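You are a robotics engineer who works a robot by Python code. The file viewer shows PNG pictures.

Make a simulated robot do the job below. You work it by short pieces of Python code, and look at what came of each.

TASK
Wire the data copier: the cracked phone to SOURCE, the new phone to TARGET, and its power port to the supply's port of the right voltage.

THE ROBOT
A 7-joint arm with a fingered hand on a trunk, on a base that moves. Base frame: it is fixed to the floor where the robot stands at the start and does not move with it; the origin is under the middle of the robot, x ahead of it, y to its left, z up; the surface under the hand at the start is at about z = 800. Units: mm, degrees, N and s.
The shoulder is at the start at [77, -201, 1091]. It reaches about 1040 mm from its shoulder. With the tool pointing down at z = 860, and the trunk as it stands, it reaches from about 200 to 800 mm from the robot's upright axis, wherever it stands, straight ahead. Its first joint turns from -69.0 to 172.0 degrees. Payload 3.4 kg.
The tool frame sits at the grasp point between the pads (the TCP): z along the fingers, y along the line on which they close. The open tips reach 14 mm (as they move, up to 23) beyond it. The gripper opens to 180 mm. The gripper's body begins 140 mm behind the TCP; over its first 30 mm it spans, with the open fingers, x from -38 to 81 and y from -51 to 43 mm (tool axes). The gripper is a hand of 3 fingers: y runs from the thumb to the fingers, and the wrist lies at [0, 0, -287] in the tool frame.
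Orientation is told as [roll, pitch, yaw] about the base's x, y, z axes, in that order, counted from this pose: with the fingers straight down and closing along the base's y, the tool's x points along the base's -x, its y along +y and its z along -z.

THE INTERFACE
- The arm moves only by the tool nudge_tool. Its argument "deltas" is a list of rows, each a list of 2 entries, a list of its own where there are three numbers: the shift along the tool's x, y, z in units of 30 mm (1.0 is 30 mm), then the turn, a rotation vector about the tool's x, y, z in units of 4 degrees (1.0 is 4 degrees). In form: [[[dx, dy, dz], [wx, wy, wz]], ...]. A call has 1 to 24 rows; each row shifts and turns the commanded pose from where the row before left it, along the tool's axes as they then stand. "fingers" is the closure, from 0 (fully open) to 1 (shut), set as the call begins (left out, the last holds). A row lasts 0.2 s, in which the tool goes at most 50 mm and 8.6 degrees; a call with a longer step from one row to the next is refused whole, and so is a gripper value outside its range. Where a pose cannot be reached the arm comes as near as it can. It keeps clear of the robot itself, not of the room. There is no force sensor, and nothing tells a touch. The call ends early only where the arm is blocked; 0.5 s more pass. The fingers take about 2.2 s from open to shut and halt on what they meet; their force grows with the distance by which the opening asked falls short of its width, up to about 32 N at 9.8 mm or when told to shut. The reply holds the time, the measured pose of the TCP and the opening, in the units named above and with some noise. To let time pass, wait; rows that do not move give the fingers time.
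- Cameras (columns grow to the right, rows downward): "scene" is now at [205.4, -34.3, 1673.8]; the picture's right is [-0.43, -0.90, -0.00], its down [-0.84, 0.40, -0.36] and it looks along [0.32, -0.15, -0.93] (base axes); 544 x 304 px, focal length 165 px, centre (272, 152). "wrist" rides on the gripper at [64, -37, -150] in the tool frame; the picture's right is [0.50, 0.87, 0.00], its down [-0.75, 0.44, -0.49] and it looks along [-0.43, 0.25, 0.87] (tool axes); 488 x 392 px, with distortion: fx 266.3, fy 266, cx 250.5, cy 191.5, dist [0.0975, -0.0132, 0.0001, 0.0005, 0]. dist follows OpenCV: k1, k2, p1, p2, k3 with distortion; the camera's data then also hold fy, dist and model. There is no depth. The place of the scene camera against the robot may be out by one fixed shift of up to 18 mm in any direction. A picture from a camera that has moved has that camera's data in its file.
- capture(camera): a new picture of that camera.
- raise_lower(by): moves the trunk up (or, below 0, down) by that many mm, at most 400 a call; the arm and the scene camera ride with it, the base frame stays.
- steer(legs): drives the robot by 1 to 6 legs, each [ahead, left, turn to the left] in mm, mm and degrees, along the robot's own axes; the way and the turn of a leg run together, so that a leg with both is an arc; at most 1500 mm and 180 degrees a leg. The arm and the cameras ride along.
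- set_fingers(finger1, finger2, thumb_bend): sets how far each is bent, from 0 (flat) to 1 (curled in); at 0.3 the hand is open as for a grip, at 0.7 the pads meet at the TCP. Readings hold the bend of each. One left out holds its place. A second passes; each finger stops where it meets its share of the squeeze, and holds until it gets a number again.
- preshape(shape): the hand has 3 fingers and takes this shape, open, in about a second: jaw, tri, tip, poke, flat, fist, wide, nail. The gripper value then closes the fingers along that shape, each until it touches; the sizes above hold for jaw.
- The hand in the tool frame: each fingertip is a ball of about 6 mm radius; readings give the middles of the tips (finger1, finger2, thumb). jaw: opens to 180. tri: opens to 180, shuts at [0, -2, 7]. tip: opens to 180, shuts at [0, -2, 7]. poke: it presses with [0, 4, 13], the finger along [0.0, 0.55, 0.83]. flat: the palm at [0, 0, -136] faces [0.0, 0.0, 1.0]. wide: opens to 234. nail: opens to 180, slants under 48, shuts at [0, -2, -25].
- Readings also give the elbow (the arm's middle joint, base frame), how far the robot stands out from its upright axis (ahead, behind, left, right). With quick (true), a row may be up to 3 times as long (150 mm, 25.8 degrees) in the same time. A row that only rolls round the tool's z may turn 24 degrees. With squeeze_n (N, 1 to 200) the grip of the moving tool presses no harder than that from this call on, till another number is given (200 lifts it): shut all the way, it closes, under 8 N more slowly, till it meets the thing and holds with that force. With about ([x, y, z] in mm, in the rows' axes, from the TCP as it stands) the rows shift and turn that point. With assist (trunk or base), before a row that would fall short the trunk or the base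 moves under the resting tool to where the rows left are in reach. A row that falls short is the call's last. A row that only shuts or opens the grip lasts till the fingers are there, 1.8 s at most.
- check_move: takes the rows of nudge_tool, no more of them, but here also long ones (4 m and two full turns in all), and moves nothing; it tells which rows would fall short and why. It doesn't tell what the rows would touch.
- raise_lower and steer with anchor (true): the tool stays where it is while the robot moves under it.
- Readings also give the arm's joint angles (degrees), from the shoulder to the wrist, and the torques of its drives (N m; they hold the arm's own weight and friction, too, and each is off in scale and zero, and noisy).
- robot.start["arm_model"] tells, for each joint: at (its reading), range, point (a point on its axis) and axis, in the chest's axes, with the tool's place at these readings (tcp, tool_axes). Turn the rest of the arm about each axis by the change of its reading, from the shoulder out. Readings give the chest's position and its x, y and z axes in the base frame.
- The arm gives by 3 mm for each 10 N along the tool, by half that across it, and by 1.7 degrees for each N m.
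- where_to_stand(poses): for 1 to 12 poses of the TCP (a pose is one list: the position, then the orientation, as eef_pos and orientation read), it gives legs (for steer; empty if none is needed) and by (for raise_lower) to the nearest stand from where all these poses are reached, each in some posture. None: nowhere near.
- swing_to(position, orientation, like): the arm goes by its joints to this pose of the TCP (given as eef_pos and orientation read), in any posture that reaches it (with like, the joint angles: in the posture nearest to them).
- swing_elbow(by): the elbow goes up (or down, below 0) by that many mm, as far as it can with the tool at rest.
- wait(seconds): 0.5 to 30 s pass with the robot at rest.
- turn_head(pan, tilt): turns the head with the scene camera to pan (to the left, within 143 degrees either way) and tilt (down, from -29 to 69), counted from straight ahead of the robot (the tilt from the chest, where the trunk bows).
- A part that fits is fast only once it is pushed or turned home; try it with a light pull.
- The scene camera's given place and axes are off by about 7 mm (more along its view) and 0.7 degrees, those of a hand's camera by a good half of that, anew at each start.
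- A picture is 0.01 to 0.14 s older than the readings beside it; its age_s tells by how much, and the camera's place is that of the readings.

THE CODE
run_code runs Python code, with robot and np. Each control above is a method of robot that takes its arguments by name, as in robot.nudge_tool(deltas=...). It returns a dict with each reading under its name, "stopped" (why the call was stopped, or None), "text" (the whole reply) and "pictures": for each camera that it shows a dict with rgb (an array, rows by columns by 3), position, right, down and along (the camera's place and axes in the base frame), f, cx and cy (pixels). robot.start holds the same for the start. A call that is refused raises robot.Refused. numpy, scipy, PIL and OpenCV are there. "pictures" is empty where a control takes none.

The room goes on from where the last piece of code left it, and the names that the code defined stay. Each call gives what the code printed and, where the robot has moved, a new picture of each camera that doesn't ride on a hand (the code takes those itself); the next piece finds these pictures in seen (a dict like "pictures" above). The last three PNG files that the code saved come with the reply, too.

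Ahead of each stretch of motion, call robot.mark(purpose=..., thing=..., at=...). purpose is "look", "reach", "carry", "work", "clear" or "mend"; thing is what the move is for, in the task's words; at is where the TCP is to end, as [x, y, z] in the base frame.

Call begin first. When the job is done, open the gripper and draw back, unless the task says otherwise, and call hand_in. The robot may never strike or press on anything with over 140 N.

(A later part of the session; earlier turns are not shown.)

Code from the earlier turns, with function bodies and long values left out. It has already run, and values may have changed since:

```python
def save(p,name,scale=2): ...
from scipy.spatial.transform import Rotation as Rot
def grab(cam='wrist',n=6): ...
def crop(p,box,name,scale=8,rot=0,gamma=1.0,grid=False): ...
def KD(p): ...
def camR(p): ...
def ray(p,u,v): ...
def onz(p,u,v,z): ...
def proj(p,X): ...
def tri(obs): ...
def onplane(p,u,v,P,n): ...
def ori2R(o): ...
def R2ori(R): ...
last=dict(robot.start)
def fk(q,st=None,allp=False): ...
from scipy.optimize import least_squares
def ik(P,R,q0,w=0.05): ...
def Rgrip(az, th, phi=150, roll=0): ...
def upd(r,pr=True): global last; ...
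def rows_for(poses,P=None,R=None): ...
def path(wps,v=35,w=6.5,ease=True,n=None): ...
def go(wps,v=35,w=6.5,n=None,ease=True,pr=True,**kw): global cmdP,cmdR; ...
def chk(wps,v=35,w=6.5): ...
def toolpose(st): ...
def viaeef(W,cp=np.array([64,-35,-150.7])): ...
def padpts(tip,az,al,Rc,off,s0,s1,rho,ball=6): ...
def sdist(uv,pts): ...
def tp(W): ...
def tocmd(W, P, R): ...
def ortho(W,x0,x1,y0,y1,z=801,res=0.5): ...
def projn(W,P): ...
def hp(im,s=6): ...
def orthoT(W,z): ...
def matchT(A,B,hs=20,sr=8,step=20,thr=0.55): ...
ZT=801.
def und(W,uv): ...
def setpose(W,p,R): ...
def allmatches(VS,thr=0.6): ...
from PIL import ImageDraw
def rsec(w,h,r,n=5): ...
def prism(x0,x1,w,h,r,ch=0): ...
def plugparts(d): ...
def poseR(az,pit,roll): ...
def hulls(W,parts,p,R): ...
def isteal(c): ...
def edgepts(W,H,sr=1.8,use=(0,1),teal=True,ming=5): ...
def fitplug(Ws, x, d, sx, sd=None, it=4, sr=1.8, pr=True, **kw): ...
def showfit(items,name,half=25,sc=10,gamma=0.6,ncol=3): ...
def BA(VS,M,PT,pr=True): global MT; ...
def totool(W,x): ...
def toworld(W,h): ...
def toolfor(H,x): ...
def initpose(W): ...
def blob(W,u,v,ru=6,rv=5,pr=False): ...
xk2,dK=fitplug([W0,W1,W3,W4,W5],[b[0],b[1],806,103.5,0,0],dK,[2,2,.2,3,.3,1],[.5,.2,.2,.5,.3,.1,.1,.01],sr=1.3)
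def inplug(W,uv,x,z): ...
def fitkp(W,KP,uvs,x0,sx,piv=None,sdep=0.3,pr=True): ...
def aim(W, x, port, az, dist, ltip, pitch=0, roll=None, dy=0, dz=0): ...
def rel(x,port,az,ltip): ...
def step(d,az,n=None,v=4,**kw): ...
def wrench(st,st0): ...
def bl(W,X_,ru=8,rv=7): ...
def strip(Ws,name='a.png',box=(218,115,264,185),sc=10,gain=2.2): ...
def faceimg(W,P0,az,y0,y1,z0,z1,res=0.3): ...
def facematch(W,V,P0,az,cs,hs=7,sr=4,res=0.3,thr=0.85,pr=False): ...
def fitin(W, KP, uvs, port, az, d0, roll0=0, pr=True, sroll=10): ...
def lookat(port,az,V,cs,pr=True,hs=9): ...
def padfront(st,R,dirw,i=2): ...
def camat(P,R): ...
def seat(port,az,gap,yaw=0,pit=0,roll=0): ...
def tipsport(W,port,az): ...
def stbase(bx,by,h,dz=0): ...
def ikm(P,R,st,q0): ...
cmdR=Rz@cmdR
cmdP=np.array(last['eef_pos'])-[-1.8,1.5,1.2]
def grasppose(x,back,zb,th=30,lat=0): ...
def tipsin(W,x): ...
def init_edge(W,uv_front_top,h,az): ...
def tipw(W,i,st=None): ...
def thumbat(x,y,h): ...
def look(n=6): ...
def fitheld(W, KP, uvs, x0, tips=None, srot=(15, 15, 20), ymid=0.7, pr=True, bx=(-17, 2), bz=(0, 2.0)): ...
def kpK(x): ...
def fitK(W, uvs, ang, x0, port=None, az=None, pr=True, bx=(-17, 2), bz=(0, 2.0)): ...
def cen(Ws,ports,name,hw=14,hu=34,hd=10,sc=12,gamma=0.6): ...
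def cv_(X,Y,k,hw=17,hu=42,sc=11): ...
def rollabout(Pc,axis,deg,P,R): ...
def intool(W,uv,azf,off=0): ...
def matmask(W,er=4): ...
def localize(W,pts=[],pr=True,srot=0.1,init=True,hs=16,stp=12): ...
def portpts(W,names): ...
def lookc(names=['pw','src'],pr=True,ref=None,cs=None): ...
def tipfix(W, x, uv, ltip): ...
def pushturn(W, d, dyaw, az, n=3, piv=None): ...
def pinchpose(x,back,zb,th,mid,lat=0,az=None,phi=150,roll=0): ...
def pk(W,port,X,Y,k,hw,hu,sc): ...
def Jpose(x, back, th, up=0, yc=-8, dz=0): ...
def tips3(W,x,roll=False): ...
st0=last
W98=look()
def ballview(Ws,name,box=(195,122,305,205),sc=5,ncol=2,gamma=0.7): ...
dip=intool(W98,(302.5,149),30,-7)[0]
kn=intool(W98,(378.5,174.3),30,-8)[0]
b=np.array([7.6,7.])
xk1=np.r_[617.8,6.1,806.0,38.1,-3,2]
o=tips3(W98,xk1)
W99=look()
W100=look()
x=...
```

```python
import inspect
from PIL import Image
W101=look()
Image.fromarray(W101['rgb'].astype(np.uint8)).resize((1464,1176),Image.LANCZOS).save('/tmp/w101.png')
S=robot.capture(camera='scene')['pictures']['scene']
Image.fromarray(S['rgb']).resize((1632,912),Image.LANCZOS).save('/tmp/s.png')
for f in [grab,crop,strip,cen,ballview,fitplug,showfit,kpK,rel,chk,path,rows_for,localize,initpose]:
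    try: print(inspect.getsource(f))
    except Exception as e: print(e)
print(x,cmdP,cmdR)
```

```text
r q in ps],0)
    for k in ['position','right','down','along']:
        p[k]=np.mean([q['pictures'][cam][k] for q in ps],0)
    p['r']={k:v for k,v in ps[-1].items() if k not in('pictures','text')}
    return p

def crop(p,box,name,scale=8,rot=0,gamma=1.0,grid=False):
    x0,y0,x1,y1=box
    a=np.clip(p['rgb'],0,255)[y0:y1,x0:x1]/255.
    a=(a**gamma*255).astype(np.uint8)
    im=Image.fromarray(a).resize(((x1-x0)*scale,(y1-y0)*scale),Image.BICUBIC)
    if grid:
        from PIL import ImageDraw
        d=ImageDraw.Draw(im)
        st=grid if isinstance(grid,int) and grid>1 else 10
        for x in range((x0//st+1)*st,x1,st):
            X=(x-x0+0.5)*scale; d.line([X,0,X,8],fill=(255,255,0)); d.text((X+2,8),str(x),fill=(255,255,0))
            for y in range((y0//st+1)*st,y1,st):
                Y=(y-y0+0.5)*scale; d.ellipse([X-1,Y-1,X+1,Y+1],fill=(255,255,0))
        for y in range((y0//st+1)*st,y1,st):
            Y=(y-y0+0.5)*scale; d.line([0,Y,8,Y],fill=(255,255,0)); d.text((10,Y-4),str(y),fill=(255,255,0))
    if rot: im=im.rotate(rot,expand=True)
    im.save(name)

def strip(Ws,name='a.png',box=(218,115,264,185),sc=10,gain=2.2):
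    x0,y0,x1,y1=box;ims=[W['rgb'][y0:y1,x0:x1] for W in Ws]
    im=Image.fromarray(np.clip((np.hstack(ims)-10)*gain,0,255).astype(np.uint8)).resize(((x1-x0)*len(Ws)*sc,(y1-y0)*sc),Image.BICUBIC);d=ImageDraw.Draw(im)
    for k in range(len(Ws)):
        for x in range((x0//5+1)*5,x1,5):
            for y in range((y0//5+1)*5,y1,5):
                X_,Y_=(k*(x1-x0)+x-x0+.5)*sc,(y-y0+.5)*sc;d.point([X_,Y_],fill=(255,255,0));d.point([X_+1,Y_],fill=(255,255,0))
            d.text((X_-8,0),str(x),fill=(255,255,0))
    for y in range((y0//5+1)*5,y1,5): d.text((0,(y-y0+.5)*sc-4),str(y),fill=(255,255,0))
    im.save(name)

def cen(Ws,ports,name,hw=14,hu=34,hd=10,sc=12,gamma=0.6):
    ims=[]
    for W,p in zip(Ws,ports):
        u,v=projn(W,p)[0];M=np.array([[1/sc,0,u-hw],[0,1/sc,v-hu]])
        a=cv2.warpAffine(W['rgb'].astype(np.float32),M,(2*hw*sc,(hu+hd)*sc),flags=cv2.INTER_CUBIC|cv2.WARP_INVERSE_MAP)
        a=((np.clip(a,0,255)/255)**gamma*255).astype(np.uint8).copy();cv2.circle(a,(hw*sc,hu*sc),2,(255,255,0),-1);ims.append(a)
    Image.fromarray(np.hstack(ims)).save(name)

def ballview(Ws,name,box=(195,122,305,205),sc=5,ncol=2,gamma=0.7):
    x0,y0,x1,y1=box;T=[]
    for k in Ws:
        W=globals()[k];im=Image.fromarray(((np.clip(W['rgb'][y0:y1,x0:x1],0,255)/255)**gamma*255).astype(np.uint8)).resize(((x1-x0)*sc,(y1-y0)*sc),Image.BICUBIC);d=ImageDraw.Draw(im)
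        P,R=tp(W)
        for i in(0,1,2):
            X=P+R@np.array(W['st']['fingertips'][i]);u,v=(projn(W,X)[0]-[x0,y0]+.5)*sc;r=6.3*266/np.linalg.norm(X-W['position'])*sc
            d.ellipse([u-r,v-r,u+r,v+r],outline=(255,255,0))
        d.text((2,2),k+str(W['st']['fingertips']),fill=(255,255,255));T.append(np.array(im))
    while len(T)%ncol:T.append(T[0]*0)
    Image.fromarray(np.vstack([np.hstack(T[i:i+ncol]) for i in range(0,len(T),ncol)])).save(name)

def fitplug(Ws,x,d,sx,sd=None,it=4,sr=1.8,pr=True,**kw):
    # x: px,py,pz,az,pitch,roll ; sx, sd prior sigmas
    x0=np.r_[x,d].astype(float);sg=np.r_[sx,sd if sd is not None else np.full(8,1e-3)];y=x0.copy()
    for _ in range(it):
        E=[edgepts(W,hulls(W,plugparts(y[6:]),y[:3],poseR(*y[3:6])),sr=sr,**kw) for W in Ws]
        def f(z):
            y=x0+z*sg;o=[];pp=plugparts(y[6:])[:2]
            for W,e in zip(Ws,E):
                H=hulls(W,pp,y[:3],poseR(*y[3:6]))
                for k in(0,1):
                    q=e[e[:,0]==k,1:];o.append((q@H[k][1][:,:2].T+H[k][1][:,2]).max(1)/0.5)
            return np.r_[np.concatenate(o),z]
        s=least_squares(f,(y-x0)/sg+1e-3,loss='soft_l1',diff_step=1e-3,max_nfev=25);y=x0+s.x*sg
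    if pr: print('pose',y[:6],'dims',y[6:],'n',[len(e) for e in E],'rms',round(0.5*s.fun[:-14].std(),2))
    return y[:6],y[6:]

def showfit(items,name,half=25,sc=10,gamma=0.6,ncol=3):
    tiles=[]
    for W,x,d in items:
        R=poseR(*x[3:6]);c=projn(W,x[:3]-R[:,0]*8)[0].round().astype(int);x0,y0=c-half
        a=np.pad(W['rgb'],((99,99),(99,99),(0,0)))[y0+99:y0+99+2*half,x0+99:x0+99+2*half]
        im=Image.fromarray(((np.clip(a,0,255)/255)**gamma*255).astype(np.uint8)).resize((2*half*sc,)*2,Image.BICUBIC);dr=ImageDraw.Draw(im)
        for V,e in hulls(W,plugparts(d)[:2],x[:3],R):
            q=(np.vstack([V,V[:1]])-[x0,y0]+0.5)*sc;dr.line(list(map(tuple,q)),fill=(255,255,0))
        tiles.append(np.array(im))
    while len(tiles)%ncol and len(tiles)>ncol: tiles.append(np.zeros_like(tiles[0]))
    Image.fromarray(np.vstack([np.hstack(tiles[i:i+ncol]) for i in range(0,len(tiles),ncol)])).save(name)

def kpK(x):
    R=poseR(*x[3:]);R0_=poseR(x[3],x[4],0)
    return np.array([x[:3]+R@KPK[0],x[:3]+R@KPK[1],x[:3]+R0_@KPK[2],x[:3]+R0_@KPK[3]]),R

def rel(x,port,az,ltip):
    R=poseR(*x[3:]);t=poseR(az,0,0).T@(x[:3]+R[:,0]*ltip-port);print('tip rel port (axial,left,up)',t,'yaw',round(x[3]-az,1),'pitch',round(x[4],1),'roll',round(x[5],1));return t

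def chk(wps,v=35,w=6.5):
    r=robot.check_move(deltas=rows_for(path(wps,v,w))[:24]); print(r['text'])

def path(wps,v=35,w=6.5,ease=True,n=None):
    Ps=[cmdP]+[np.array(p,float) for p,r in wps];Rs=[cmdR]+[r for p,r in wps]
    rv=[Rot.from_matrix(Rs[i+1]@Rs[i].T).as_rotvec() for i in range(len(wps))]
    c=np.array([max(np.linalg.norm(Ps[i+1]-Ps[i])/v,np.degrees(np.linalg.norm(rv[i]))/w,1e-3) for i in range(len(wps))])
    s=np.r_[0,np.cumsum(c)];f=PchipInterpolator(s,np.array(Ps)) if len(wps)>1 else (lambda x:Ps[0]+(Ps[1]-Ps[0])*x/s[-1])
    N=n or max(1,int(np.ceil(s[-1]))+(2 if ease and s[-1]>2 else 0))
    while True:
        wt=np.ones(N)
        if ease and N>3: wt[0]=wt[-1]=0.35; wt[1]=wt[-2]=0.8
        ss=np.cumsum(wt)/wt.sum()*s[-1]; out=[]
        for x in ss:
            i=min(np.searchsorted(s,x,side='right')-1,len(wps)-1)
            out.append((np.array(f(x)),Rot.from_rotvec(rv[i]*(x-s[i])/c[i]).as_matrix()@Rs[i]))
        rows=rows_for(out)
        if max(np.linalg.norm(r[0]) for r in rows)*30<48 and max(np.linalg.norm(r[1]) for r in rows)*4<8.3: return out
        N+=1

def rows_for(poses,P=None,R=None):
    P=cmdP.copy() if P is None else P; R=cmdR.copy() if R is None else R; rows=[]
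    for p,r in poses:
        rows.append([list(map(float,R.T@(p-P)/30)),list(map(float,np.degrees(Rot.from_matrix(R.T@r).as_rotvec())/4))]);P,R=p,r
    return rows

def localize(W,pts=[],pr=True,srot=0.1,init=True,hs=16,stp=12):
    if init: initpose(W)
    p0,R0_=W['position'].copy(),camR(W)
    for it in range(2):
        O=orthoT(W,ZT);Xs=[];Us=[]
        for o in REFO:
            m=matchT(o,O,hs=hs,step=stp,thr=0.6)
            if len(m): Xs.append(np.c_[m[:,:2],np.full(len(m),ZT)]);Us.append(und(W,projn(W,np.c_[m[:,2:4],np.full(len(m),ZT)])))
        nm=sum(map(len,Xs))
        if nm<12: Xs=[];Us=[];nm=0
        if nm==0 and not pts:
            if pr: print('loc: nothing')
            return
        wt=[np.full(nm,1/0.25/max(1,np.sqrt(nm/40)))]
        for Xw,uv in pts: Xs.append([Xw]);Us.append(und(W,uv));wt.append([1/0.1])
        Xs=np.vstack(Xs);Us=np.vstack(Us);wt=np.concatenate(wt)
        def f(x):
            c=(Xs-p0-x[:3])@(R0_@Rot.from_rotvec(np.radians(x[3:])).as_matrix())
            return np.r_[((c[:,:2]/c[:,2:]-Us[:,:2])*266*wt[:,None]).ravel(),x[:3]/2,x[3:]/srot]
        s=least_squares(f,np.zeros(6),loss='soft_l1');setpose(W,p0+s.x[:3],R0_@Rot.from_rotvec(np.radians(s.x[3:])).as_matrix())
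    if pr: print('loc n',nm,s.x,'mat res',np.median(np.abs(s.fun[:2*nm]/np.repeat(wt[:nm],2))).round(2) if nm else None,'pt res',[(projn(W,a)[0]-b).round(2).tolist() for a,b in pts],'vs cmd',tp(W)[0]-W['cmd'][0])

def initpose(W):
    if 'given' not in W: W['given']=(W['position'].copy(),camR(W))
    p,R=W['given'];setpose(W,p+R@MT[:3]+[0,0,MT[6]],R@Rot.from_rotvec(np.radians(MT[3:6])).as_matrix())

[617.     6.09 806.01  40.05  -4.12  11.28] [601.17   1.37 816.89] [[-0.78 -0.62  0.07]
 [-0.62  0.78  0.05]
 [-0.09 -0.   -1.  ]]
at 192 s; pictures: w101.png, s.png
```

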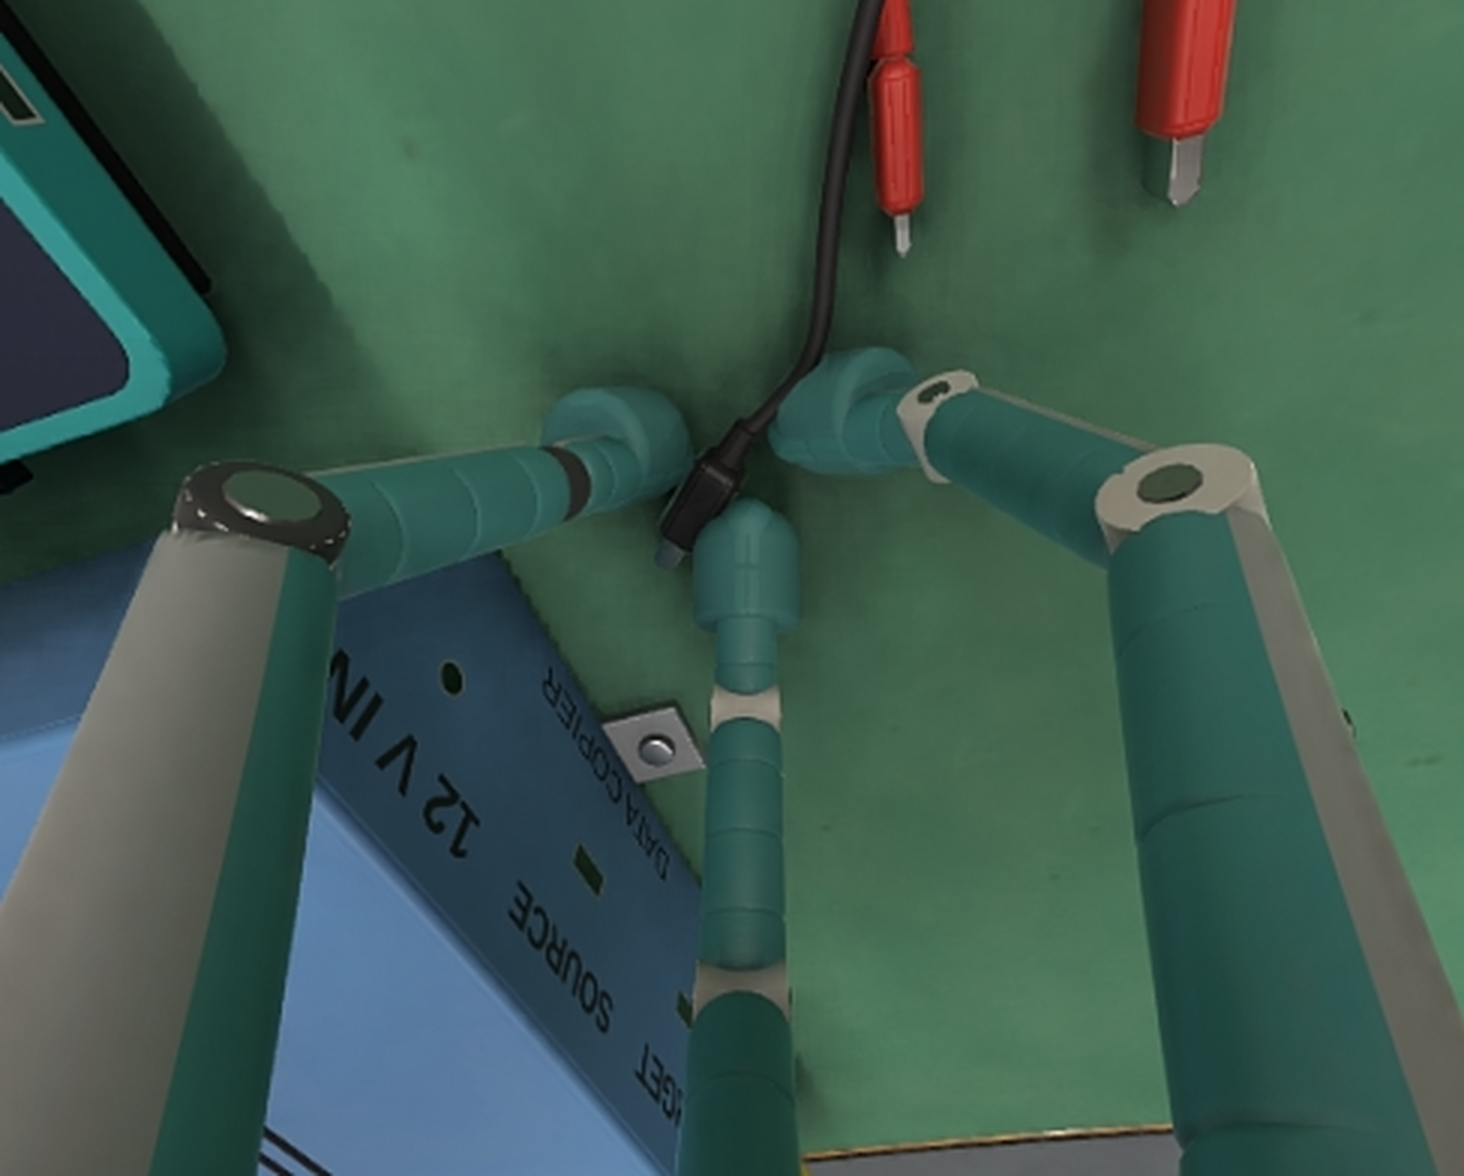

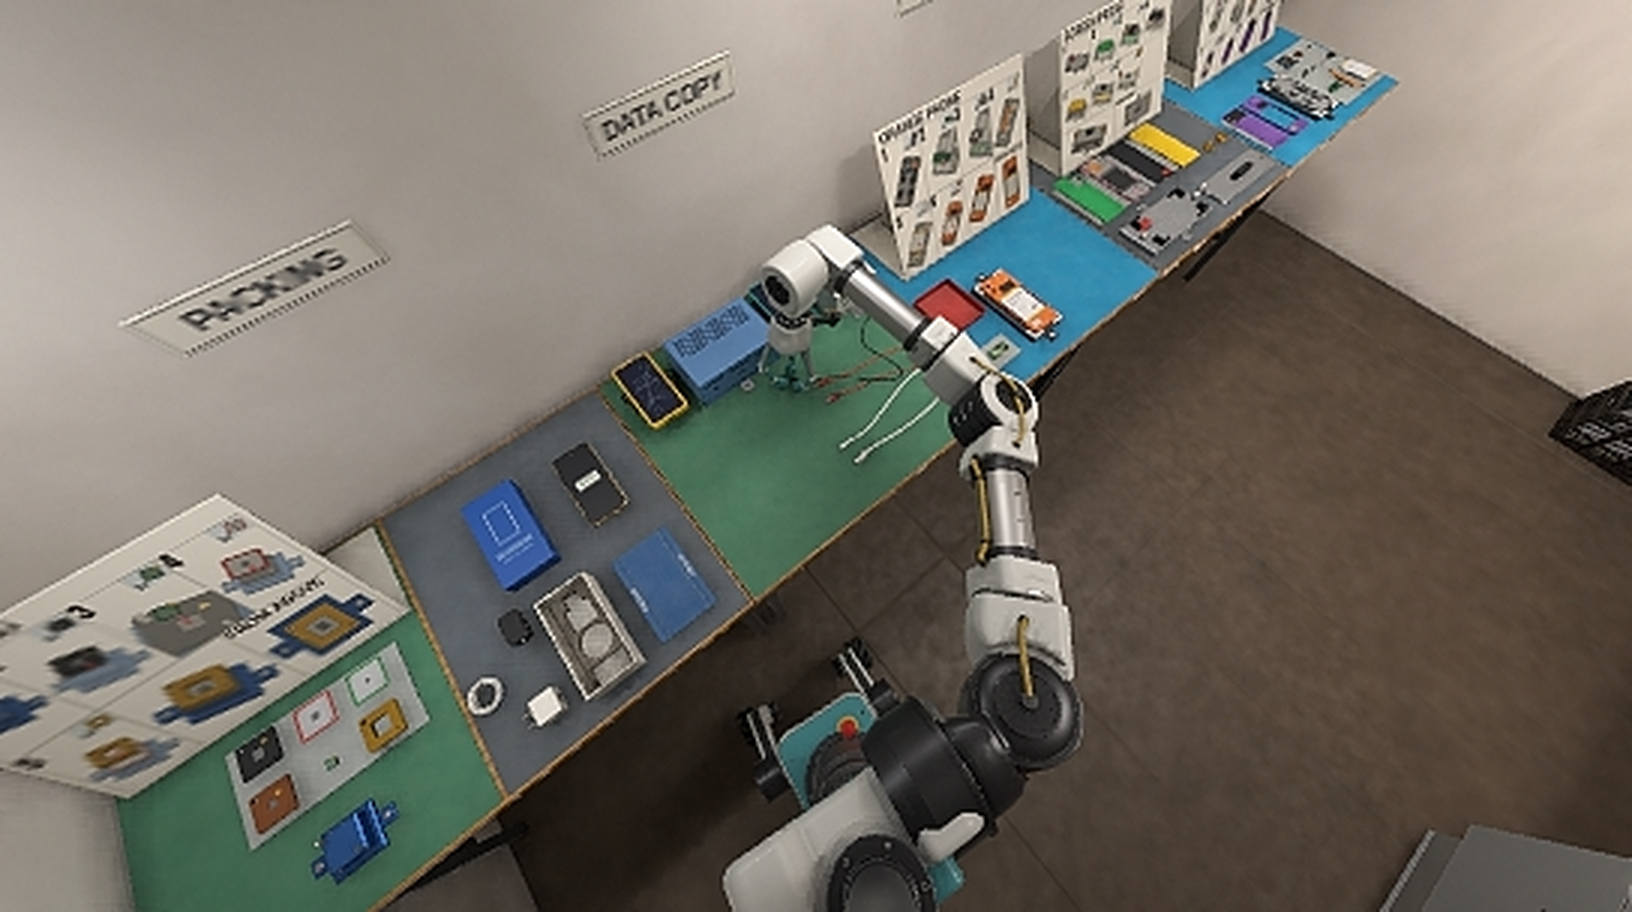

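```python
def gripR(A,B,th):
    # tool-frame axes of the plug (columns fwd,left,up) for tips A (thumb, right) and B (left), lean th
    s=(np.array(B,float)-A);s/=np.linalg.norm(s);t=np.radians(th)
    f=np.array([-np.cos(t),0,np.sin(t)]);f-=s*(f@s);f/=np.linalg.norm(f)
    return np.array([f,s,np.cross(f,s)]).T
def grip2(x,back,zb,th,A,B,lat=0):
    Rp=poseR(x[3],0,0);Rg=Rp@gripR(A,B,th).T;G=x[:3]+Rp@[-back,lat,0];G[2]=ZT+zb
    return G-Rg@((np.array(A,float)+B)/2),Rg
A_,B_=np.array([0,-20.5,7.2]),np.array([2.5,1.3,5.2])
P1,R1=grip2(x,15,22,30,A_,B_,lat=1.5)
print(P1,R1,np.degrees(Rot.from_matrix(R1@cmdR.T).magnitude()))
robot.mark(purpose='mend',thing='power plug for the copier: let go to grip anew',at=list(map(float,P1)))
upd(robot.set_fingers(finger1=0.64,finger2=0.66,thumb_bend=0.60))
W102=look();ballview(['W101','W102'],'a.png',box=(185,110,315,215),sc=5)
```

```text
[597.71   4.79 828.78] [[-0.73 -0.53  0.44]
 [-0.47  0.85  0.25]
 [-0.5  -0.02 -0.87]] 25.55523354864694
t 193.3 stop None P [599.6   2.9 816.4] dP [-1.57  1.53 -0.49] dR [0.03 0.48 0.12] q [88.5, 41.6, -64.1, 64.3, -103.9, 97.3, 60.6] bend [0.65, 0.68, 0.6] tips [[18.8, 1.1, 7.9], [-11.0, 7.6, 6.0], [0.3, -34.7, 10.2]]
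at 194 s; pictures: scene, a.png
```

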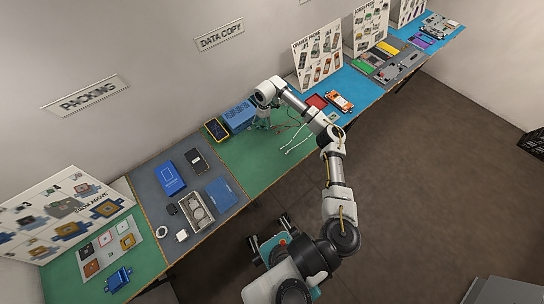

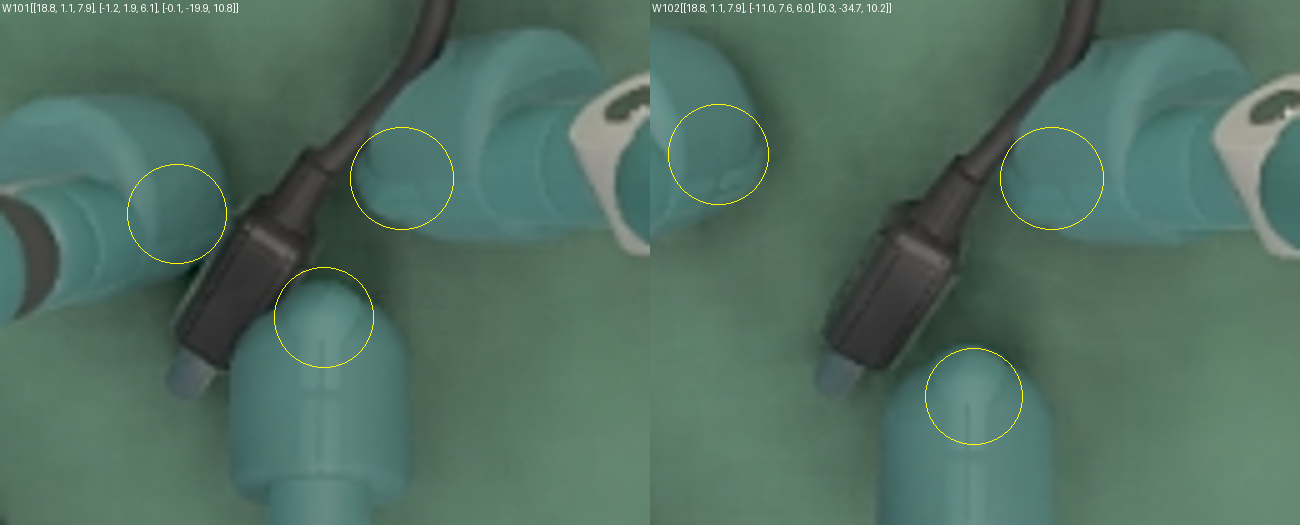

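```python
go([(cmdP+[0,0,8],cmdR),(P1+[0,0,2],R1)],v=20,w=6,squeeze_n=200)
upd(robot.set_fingers(finger1=0.715,finger2=0.0,thumb_bend=0.605))
upd(robot.wait(seconds=1.0))
W103=lookc()
x,_=fitplug([W103],x,dK,[2,2,0.3,8,2,5]);showfit([(W103,x,dK)],'b.png',half=30,sc=12)
tips3(W103,x)
Image.fromarray(W103['rgb'].astype(np.uint8)).resize((976,784),Image.LANCZOS).save('a.png')
```

```text
t 195.4 stop None P [594.8   6.5 831.1] dP [-2.91  1.71  0.32] dR [-0.06  0.19  0.2 ] q [75.6, 58.2, -55.5, 84.6, -94.9, 72.8, 67.8] bend [0.64, 0.66, 0.6] tips [[16.4, 9.5, 8.4], [-14.0, 7.4, 6.4], [-0.2, -28.8, 8.5]]
t 196.8 stop None P [594.8   6.4 831. ] dP [-2.91  1.61  0.22] dR [-0.06  0.19  0.2 ] q [75.6, 58.2, -55.5, 84.5, -94.9, 72.7, 67.8] bend [0.71, 0.15, 0.6] tips [[3.0, 1.8, 5.8], [-101.7, 58.9, -4.8], [-0.2, -28.8, 8.5]]
t 197.8 stop None P [594.8   6.4 830.9] dP [-2.91  1.61  0.12] dR [-0.06  0.19  0.2 ] q [75.6, 58.2, -55.5, 84.5, -94.9, 72.7, 67.8] bend [0.71, 0.0, 0.6] tips [[3.0, 1.8, 5.8], [-118.6, 69.2, -15.4], [-0.2, -28.8, 8.5]]
loc n 241 [-0.43  0.4  -0.08 -0.01 -0.12 -0.1 ] mat res 0.13 pt res [[-0.09, -0.36], [-0.02, -0.03], [-0.01, 0.1], [0.13, -0.02], [0.13, 0.02], [0.12, 0.1], [0.06, 0.22]] vs cmd [-1.68  0.5   0.9 ]
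pose [616.94   5.93 805.89  41.64   0.75   0.78] dims [20.27 10.05 10.    2.22  9.35  5.28  5.3   2.65] n [97] rms 0.21
f1,f2,thumb in plug frame [[-15.2, 15.0, 19.4], [90.9, 67.4, 95.4], [-16.3, -15.9, 19.4]] over mat [ 24.1 101.5  24.1]
at 198 s; pictures: scene, b.png, a.png
```

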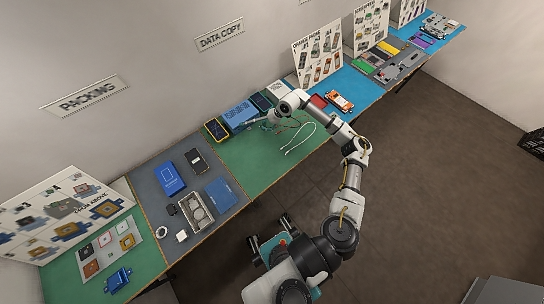

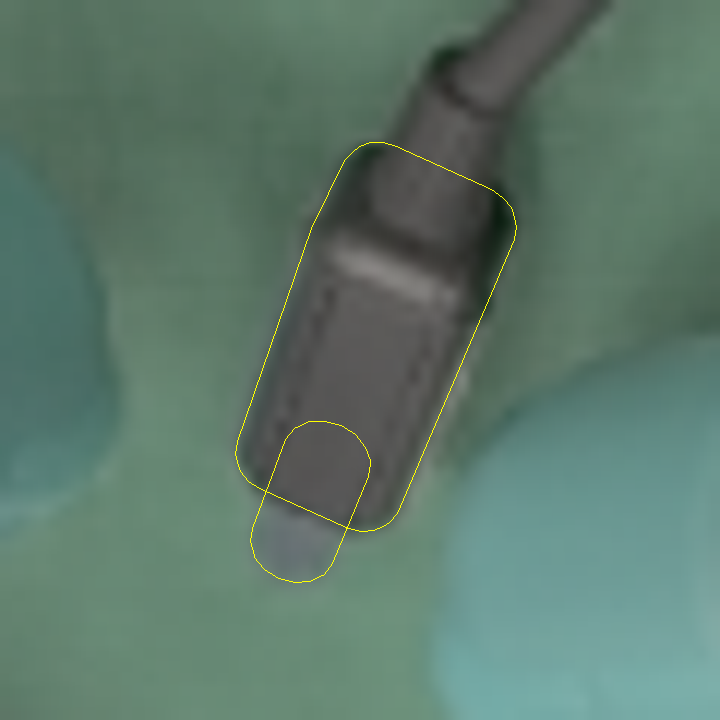

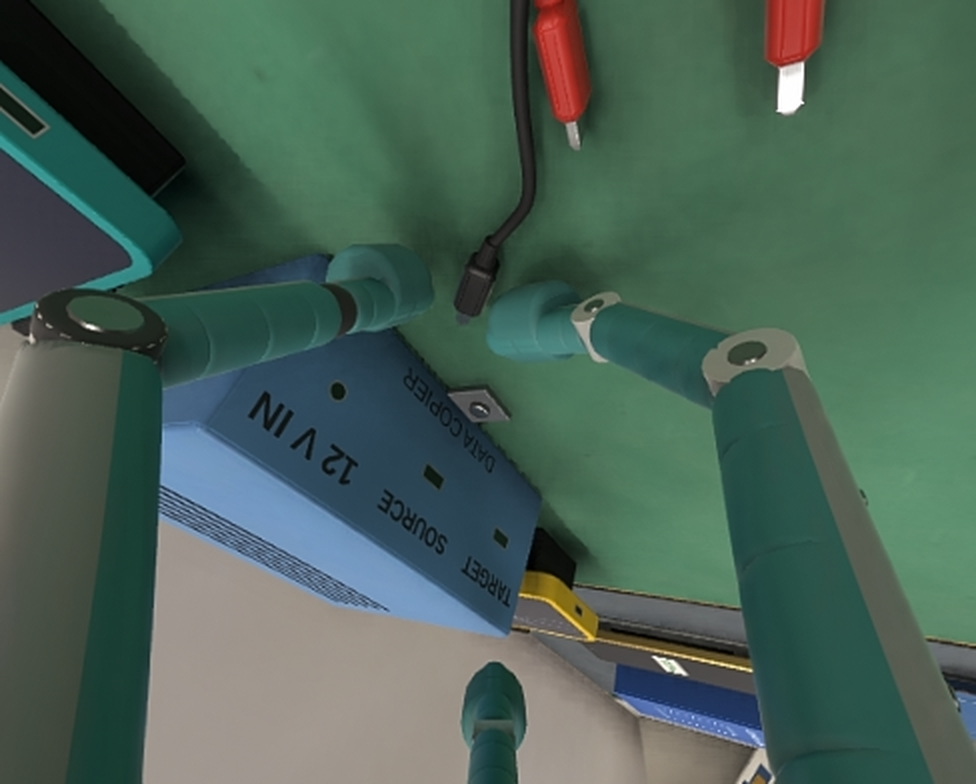

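```python
x[4]=0;x[5]=0;x[2]=806
A_,B_=np.array([0,-19.8,7.3]),np.array([2.6,1.6,5.6])
Pg,Rg=grip2(x,14.5,8.6,30,A_,B_,lat=1.2)
Pc,Rc=tocmd(W103,Pg,Rg)
robot.mark(purpose='reach',thing='power plug for the copier',at=list(map(float,Pg)))
go([(Pc+[0,0,6],Rc),(Pc,Rc)],v=5,n=5,squeeze_n=9)
W104=lookc();x2,_=fitplug([W104],x,dK,[1,1,0.2,4,1,3]);tips3(W104,x);st0=last
ballview(['W103','W104'],'a.png',box=(185,110,315,215),sc=5)
```

```text
t 199.4 stop None P [597.9   4.6 813.8] dP [-2.3   1.42 -1.06] dR [ 0.05  0.27 -0.1 ] q [74.2, 57.5, -55.5, 82.2, -93.7, 71.8, 64.7] bend [0.71, 0.0, 0.6] tips [[3.0, 1.8, 5.8], [-120.4, 68.3, -15.3], [-0.2, -28.8, 8.5]]
loc n 219 [-0.44  0.31 -0.18 -0.05 -0.14 -0.16] mat res 0.14 pt res [[0.03, -0.35], [-0.0, -0.04], [-0.01, 0.05], [0.08, 0.01], [0.06, 0.03], [0.07, 0.11], [0.02, 0.26]] vs cmd [-1.25  0.45  0.74]
pose [616.93   5.95 806.08  42.35   0.82   2.42] dims [20.27 10.05 10.    2.22  9.35  5.28  5.3   2.65] n [74] rms 0.29
f1,f2,thumb in plug frame [[-14.4, 11.9, 3.1], [90.8, 64.2, 82.4], [-14.8, -19.0, 2.5]] over mat [ 8.1 87.4  7.5]
at 199 s; pictures: scene, a.png
```

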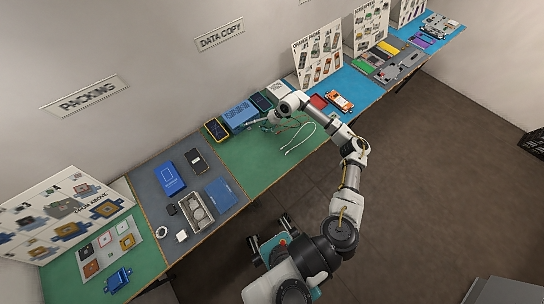

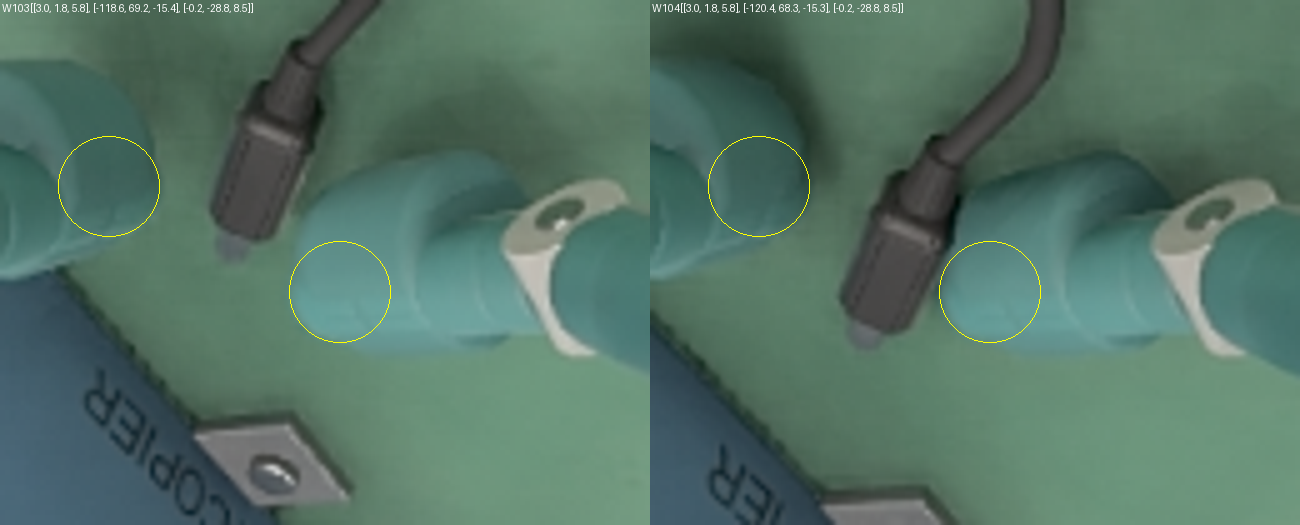

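```python
def drawf(W,name,box,sc,al=33,s0=9,Rc=10,L=12,off=0):
    x0,y0,x1,y1=box
    im=Image.fromarray(((np.clip(W['rgb'][y0:y1,x0:x1],0,255)/255)**0.8*255).astype(np.uint8)).resize(((x1-x0)*sc,(y1-y0)*sc),Image.BICUBIC);d=ImageDraw.Draw(im)
    P,R=tp(W)
    for i,az in enumerate([30,150,270]):
        t=np.array(W['st']['fingertips'][i]);e=np.array([np.cos(np.radians(az)),np.sin(np.radians(az)),0])
        dd=e*np.sin(np.radians(al))-np.array([0,0,1])*np.cos(np.radians(al));nn=e*np.cos(np.radians(al))+np.array([0,0,1])*np.sin(np.radians(al))
        for X,r,c in[(t,6.,(255,255,0)),(t+dd*s0+nn*off,Rc,(255,0,0))]:
            X=P+R@X;u,v=(projn(W,X)[0]-[x0,y0]+.5)*sc;rr=r*266/np.linalg.norm(X-W['position'])*sc*1.03
            d.ellipse([u-rr,v-rr,u+rr,v+rr],outline=c)
    im.save(name)
drawf(W102,'a.png',(165,100,325,225),9);drawf(W103,'b.png',(150,105,320,200),9)
```

```text
at 199 s; pictures: a.png, b.png
```

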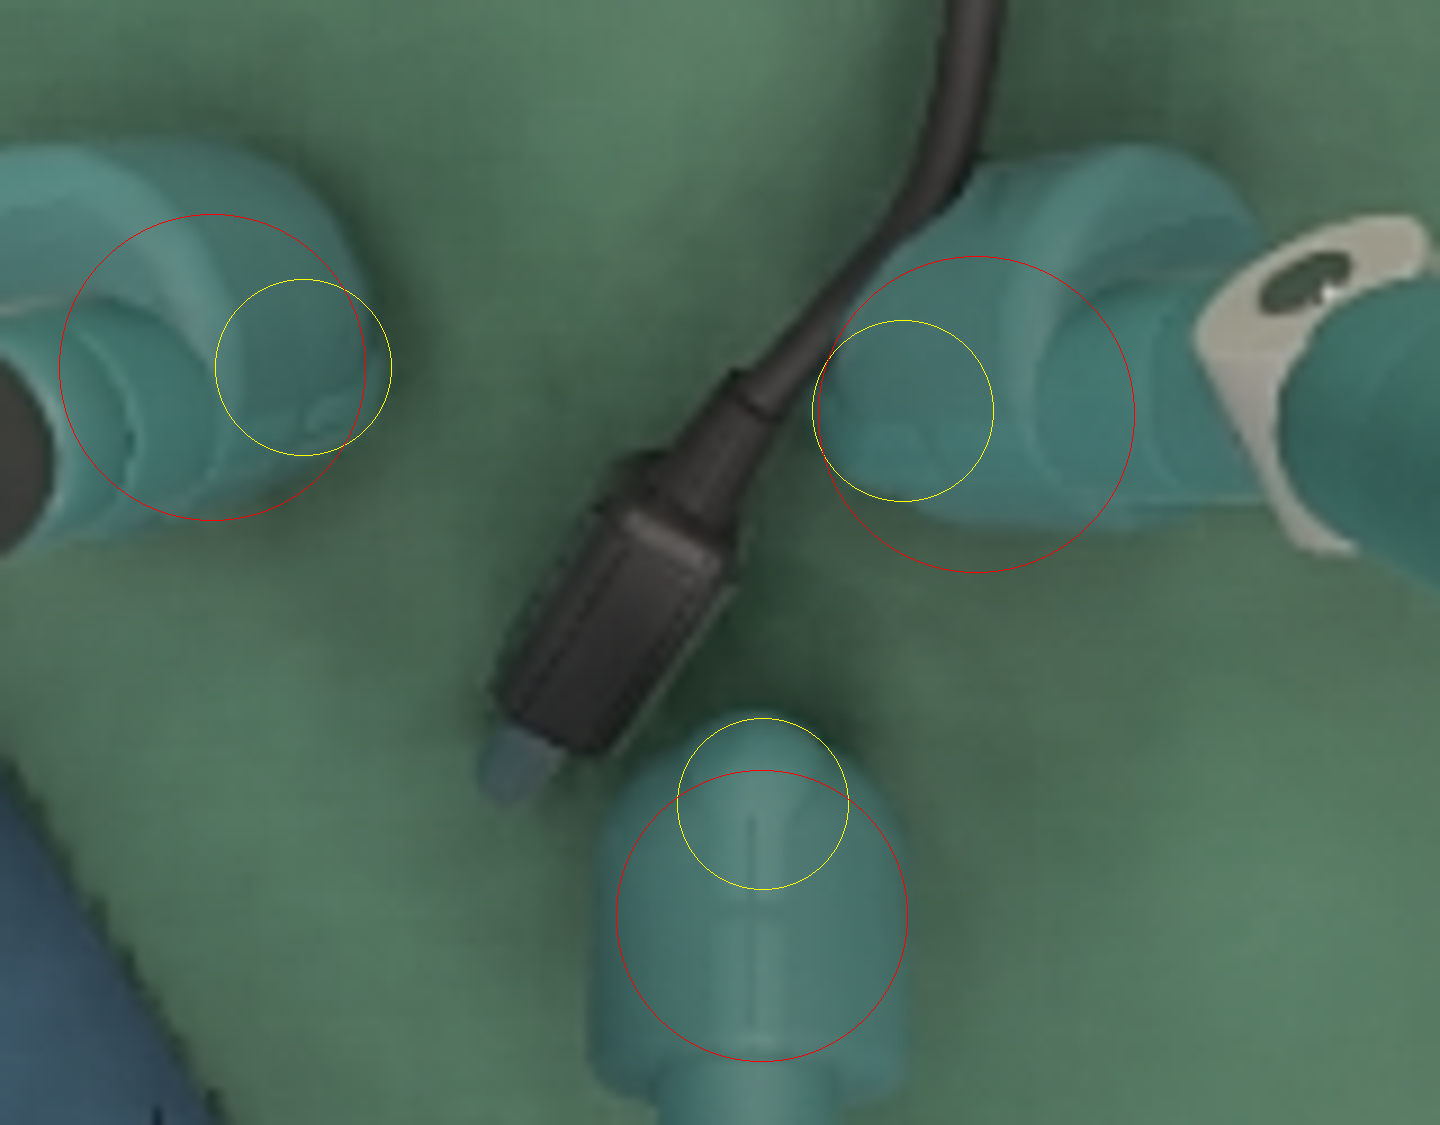

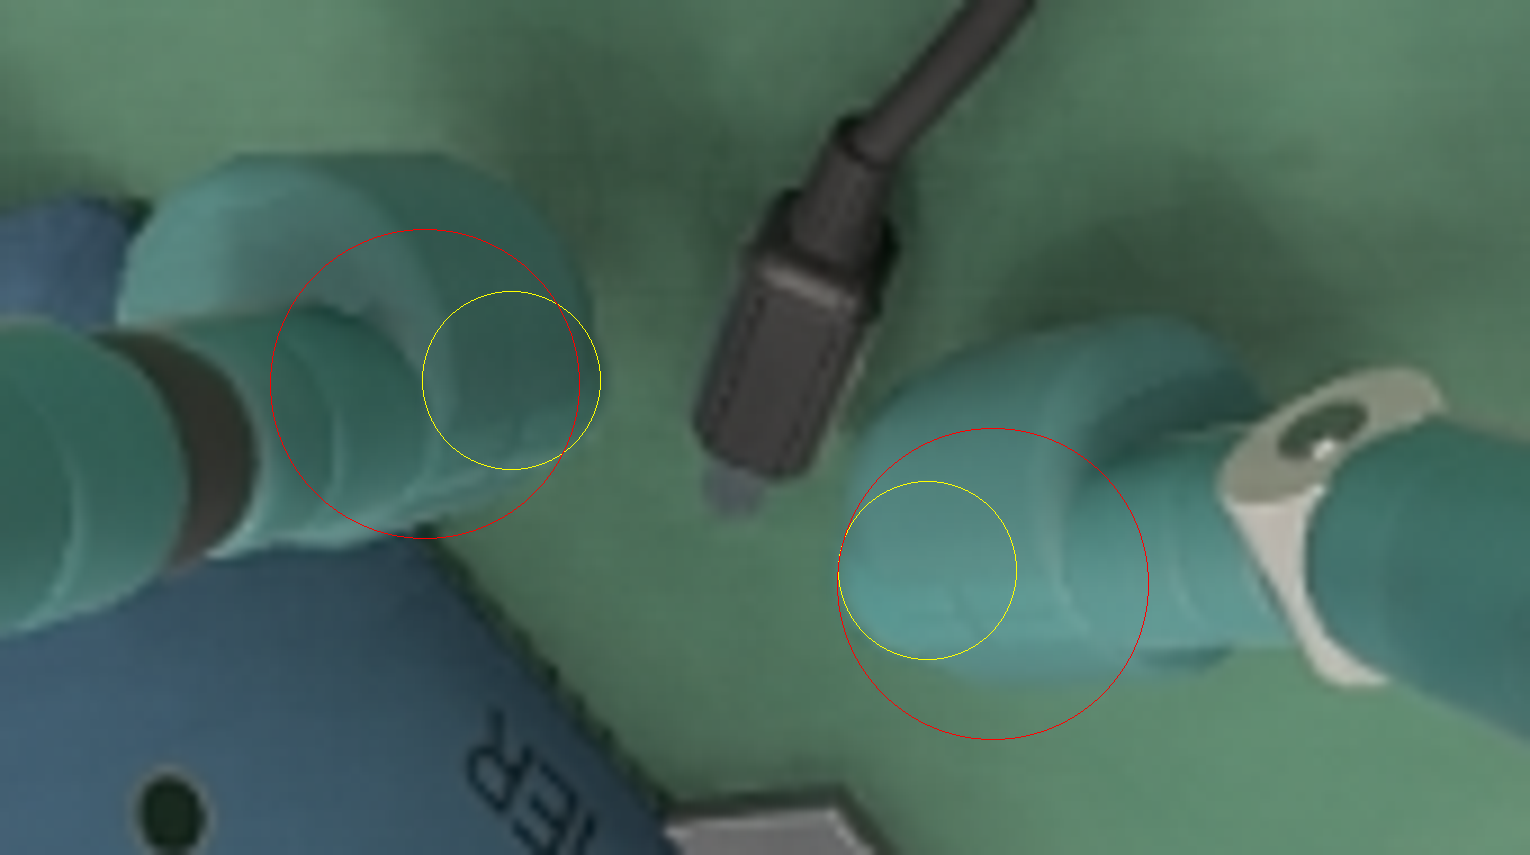

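```python
from scipy.spatial import ConvexHull
_sp=np.array([[np.cos(a)*np.cos(b),np.sin(a)*np.cos(b),np.sin(b)] for a in np.linspace(0,2*np.pi,36,endpoint=False) for b in np.linspace(-1.5,1.5,19)])
def fatpts(t,i,p):
    al,s0,off,Rc,L,k=p;az=[30,150,270][i];e=np.array([np.cos(np.radians(az)),np.sin(np.radians(az)),0]);z=np.array([0,0,1.])
    dd=e*np.sin(np.radians(al))-z*np.cos(np.radians(al));nn=e*np.cos(np.radians(al))+z*np.sin(np.radians(al));ss=np.cross(dd,nn)
    c=np.array(t)+dd*s0+nn*off;h=_sp[_sp[:,2]<=0.01];a=np.linspace(0,2*np.pi,36)
    return np.vstack([c+Rc*(h[:,:1]*nn+h[:,1:2]*ss+k*h[:,2:]*dd),c+dd*L+Rc*(np.cos(a)[:,None]*nn+np.sin(a)[:,None]*ss)])
obs=[]
def addo(W,i,box,sc,pts): obs.append((W,i,np.array(pts,float)/sc-0.5+box))
addo(W102,1,(165,100),9,[(595,900),(588,1050),(620,810),(660,760),(850,760),(890,820),(905,900),(905,1050),(620,1095),(880,1090)])
addo(W102,0,(165,100),9,[(900,240),(990,165),(1060,155),(1130,143),(1200,165),(1250,215),(960,520),(1050,527),(1130,528)])
addo(W102,2,(165,100),9,[(60,140),(170,137),(260,160),(330,220),(375,310),(290,485),(200,520),(100,540)])
addo(W103,0,(150,105),9,[(850,470),(900,400),(1000,345),(1100,320),(1170,320),(1230,355),(1000,680),(1100,682)])
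addo(W103,2,(150,105),9,[(120,290),(160,205),(250,155),(350,153),(440,158),(520,195),(580,275),(500,495),(420,525),(330,545)])
def fres(p):
    o=[]
    for W,i,uv in obs:
        P,R=tp(W);H=ConvexHull(projn(W,P+fatpts(W['st']['fingertips'][i],i,p)@R.T));o.append((uv@H.equations[:,:2].T+H.equations[:,2]).max(1))
    return np.r_[np.concatenate(o),(p[0]-33)/10]
s=least_squares(fres,[33,8,3,10.5,12,1.0],diff_step=1e-3);FAT=s.x;print(FAT,s.fun.std())
def drawf(W,name,box,sc):
    x0,y0,x1,y1=box
    im=Image.fromarray(((np.clip(W['rgb'][y0:y1,x0:x1],0,255)/255)**0.8*255).astype(np.uint8)).resize(((x1-x0)*sc,(y1-y0)*sc),Image.BICUBIC);d=ImageDraw.Draw(im);P,R=tp(W)
    for i in range(3):
        t=np.array(W['st']['fingertips'][i])
        for V,c in[(t+_sp*6,(255,255,0)),(fatpts(t,i,FAT),(255,0,0))]:
            uv=projn(W,P+V@R.T);q=uv[ConvexHull(uv).vertices];q=(np.vstack([q,q[:1]])-[x0,y0]+.5)*sc;d.line(list(map(tuple,q)),fill=c)
    im.save(name)
drawf(W102,'a.png',(165,100,325,225),8);drawf(W104,'b.png',(150,105,320,200),8)
```

```text
[43.55  8.36  4.02 11.71 11.09  1.32] 1.898048405227831
at 199 s; pictures: a.png, b.png
```

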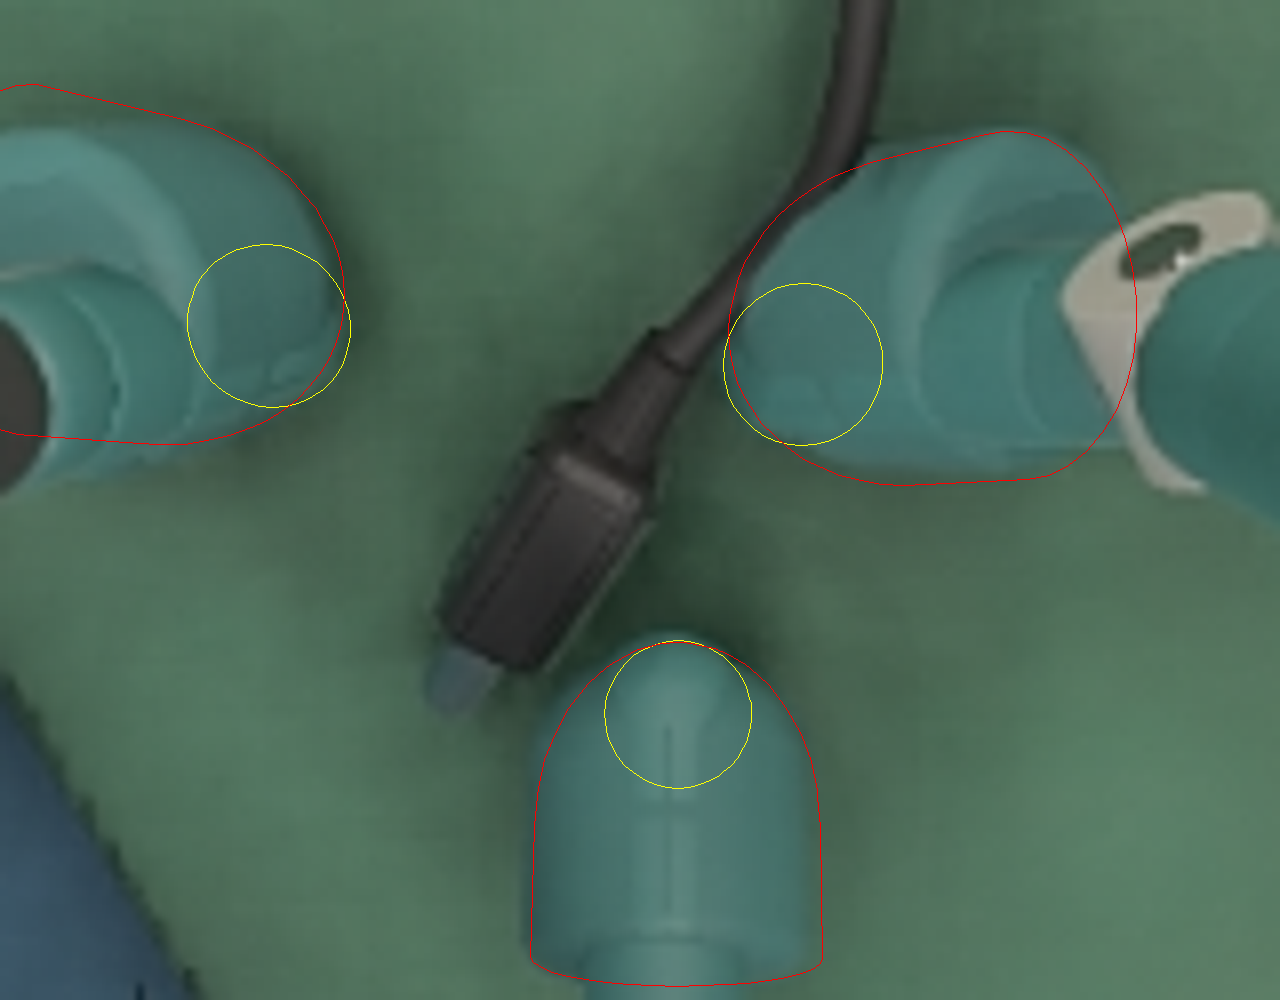

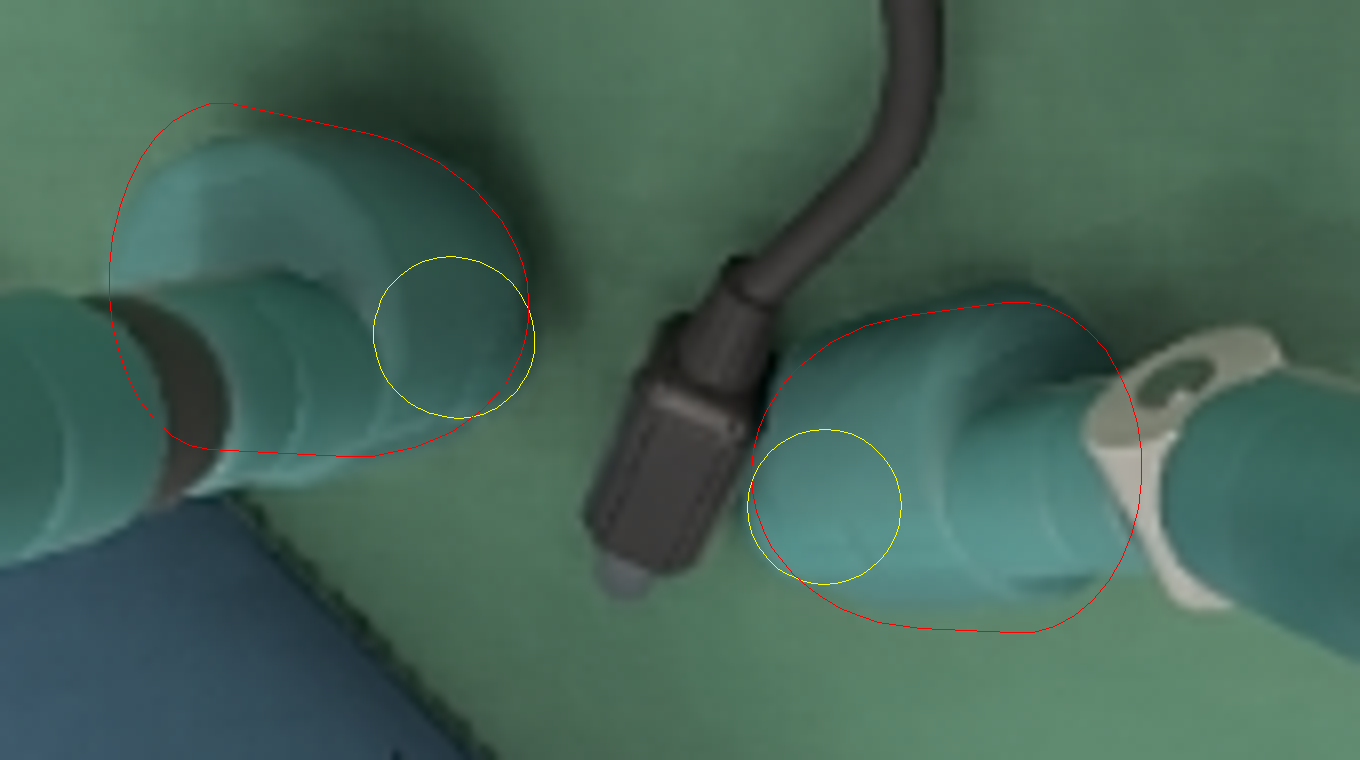

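```python
def fres2(p):
    o=[]
    for W,i,uv in obs:
        P,R=tp(W);q=p[:6].copy();b=W['st']['bend'][i];q[0]=p[0]+(b-0.68)*p[6]
        H=ConvexHull(projn(W,P+fatpts(np.array(W['st']['fingertips'][i])+[p[7],p[8],0],i,q)@R.T));o.append((uv@H.equations[:,:2].T+H.equations[:,2]).max(1))
    return np.r_[np.concatenate(o),(p[0]-33)/5,(p[6]-100)/30,p[7]/1,p[8]/1]
s=least_squares(fres2,[33,8,3,10.5,12,1.0,100,0.1,0.1],diff_step=1e-3);print(s.x,s.fun.std());FAT2=s.x[:6]
for F_ in(FAT,FAT2):
  for phi in(180,165,150):
    n=-np.array([np.cos(np.radians(phi-90)),np.sin(np.radians(phi-90)),0]);V=fatpts([0,0,0],0,F_);k=np.argmax(V@n);print(phi,'support',(V[k]@n).round(1),V[k].round(1))
  P,R=tp(W104);Rp=poseR(x[3],0,0)
  for i in(0,2):
    V=(P+fatpts(W104['st']['fingertips'][i],i,F_)@R.T);q=(V-x[:3])@Rp
    dd=np.linalg.norm(np.maximum(np.abs(q-[-10.1,0,0])-[10.1-1,5-2.2,5-2.2],0),axis=1)-2.2;k=dd.argmin()
    print(i,'lowest',(V[:,2].min()-ZT).round(1),'nearest to plug',dd[k].round(1),q[k].round(1))
```

```text
[ 41.63  10.33   3.4   11.51  10.17   1.47 187.28   1.07  -0.99] 0.9969903422067987
180 support 7.9 [ 5.7 -7.9 -0.3]
165 support 6.6 [ 1.6 -7.2 -0.4]
150 support 5.6 [-0.6 -6.2  0.9]
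0 lowest -5.0 nearest to plug -0.2 [-17.8   4.8   1.3]
2 lowest -2.9 nearest to plug 9.0 [-15.4 -14.    2.1]
180 support 7.5 [ 6.  -7.5 -1.7]
165 support 6.2 [ 1.8 -6.9 -1.5]
150 support 5.4 [-0.4 -6.  -0.1]
0 lowest -3.6 nearest to plug 0.2 [-18.5   5.2   2.1]
2 lowest -1.7 nearest to plug 9.1 [-15.9 -14.1   2.9]
at 199 s; pictures: none, as the robot has not moved
```

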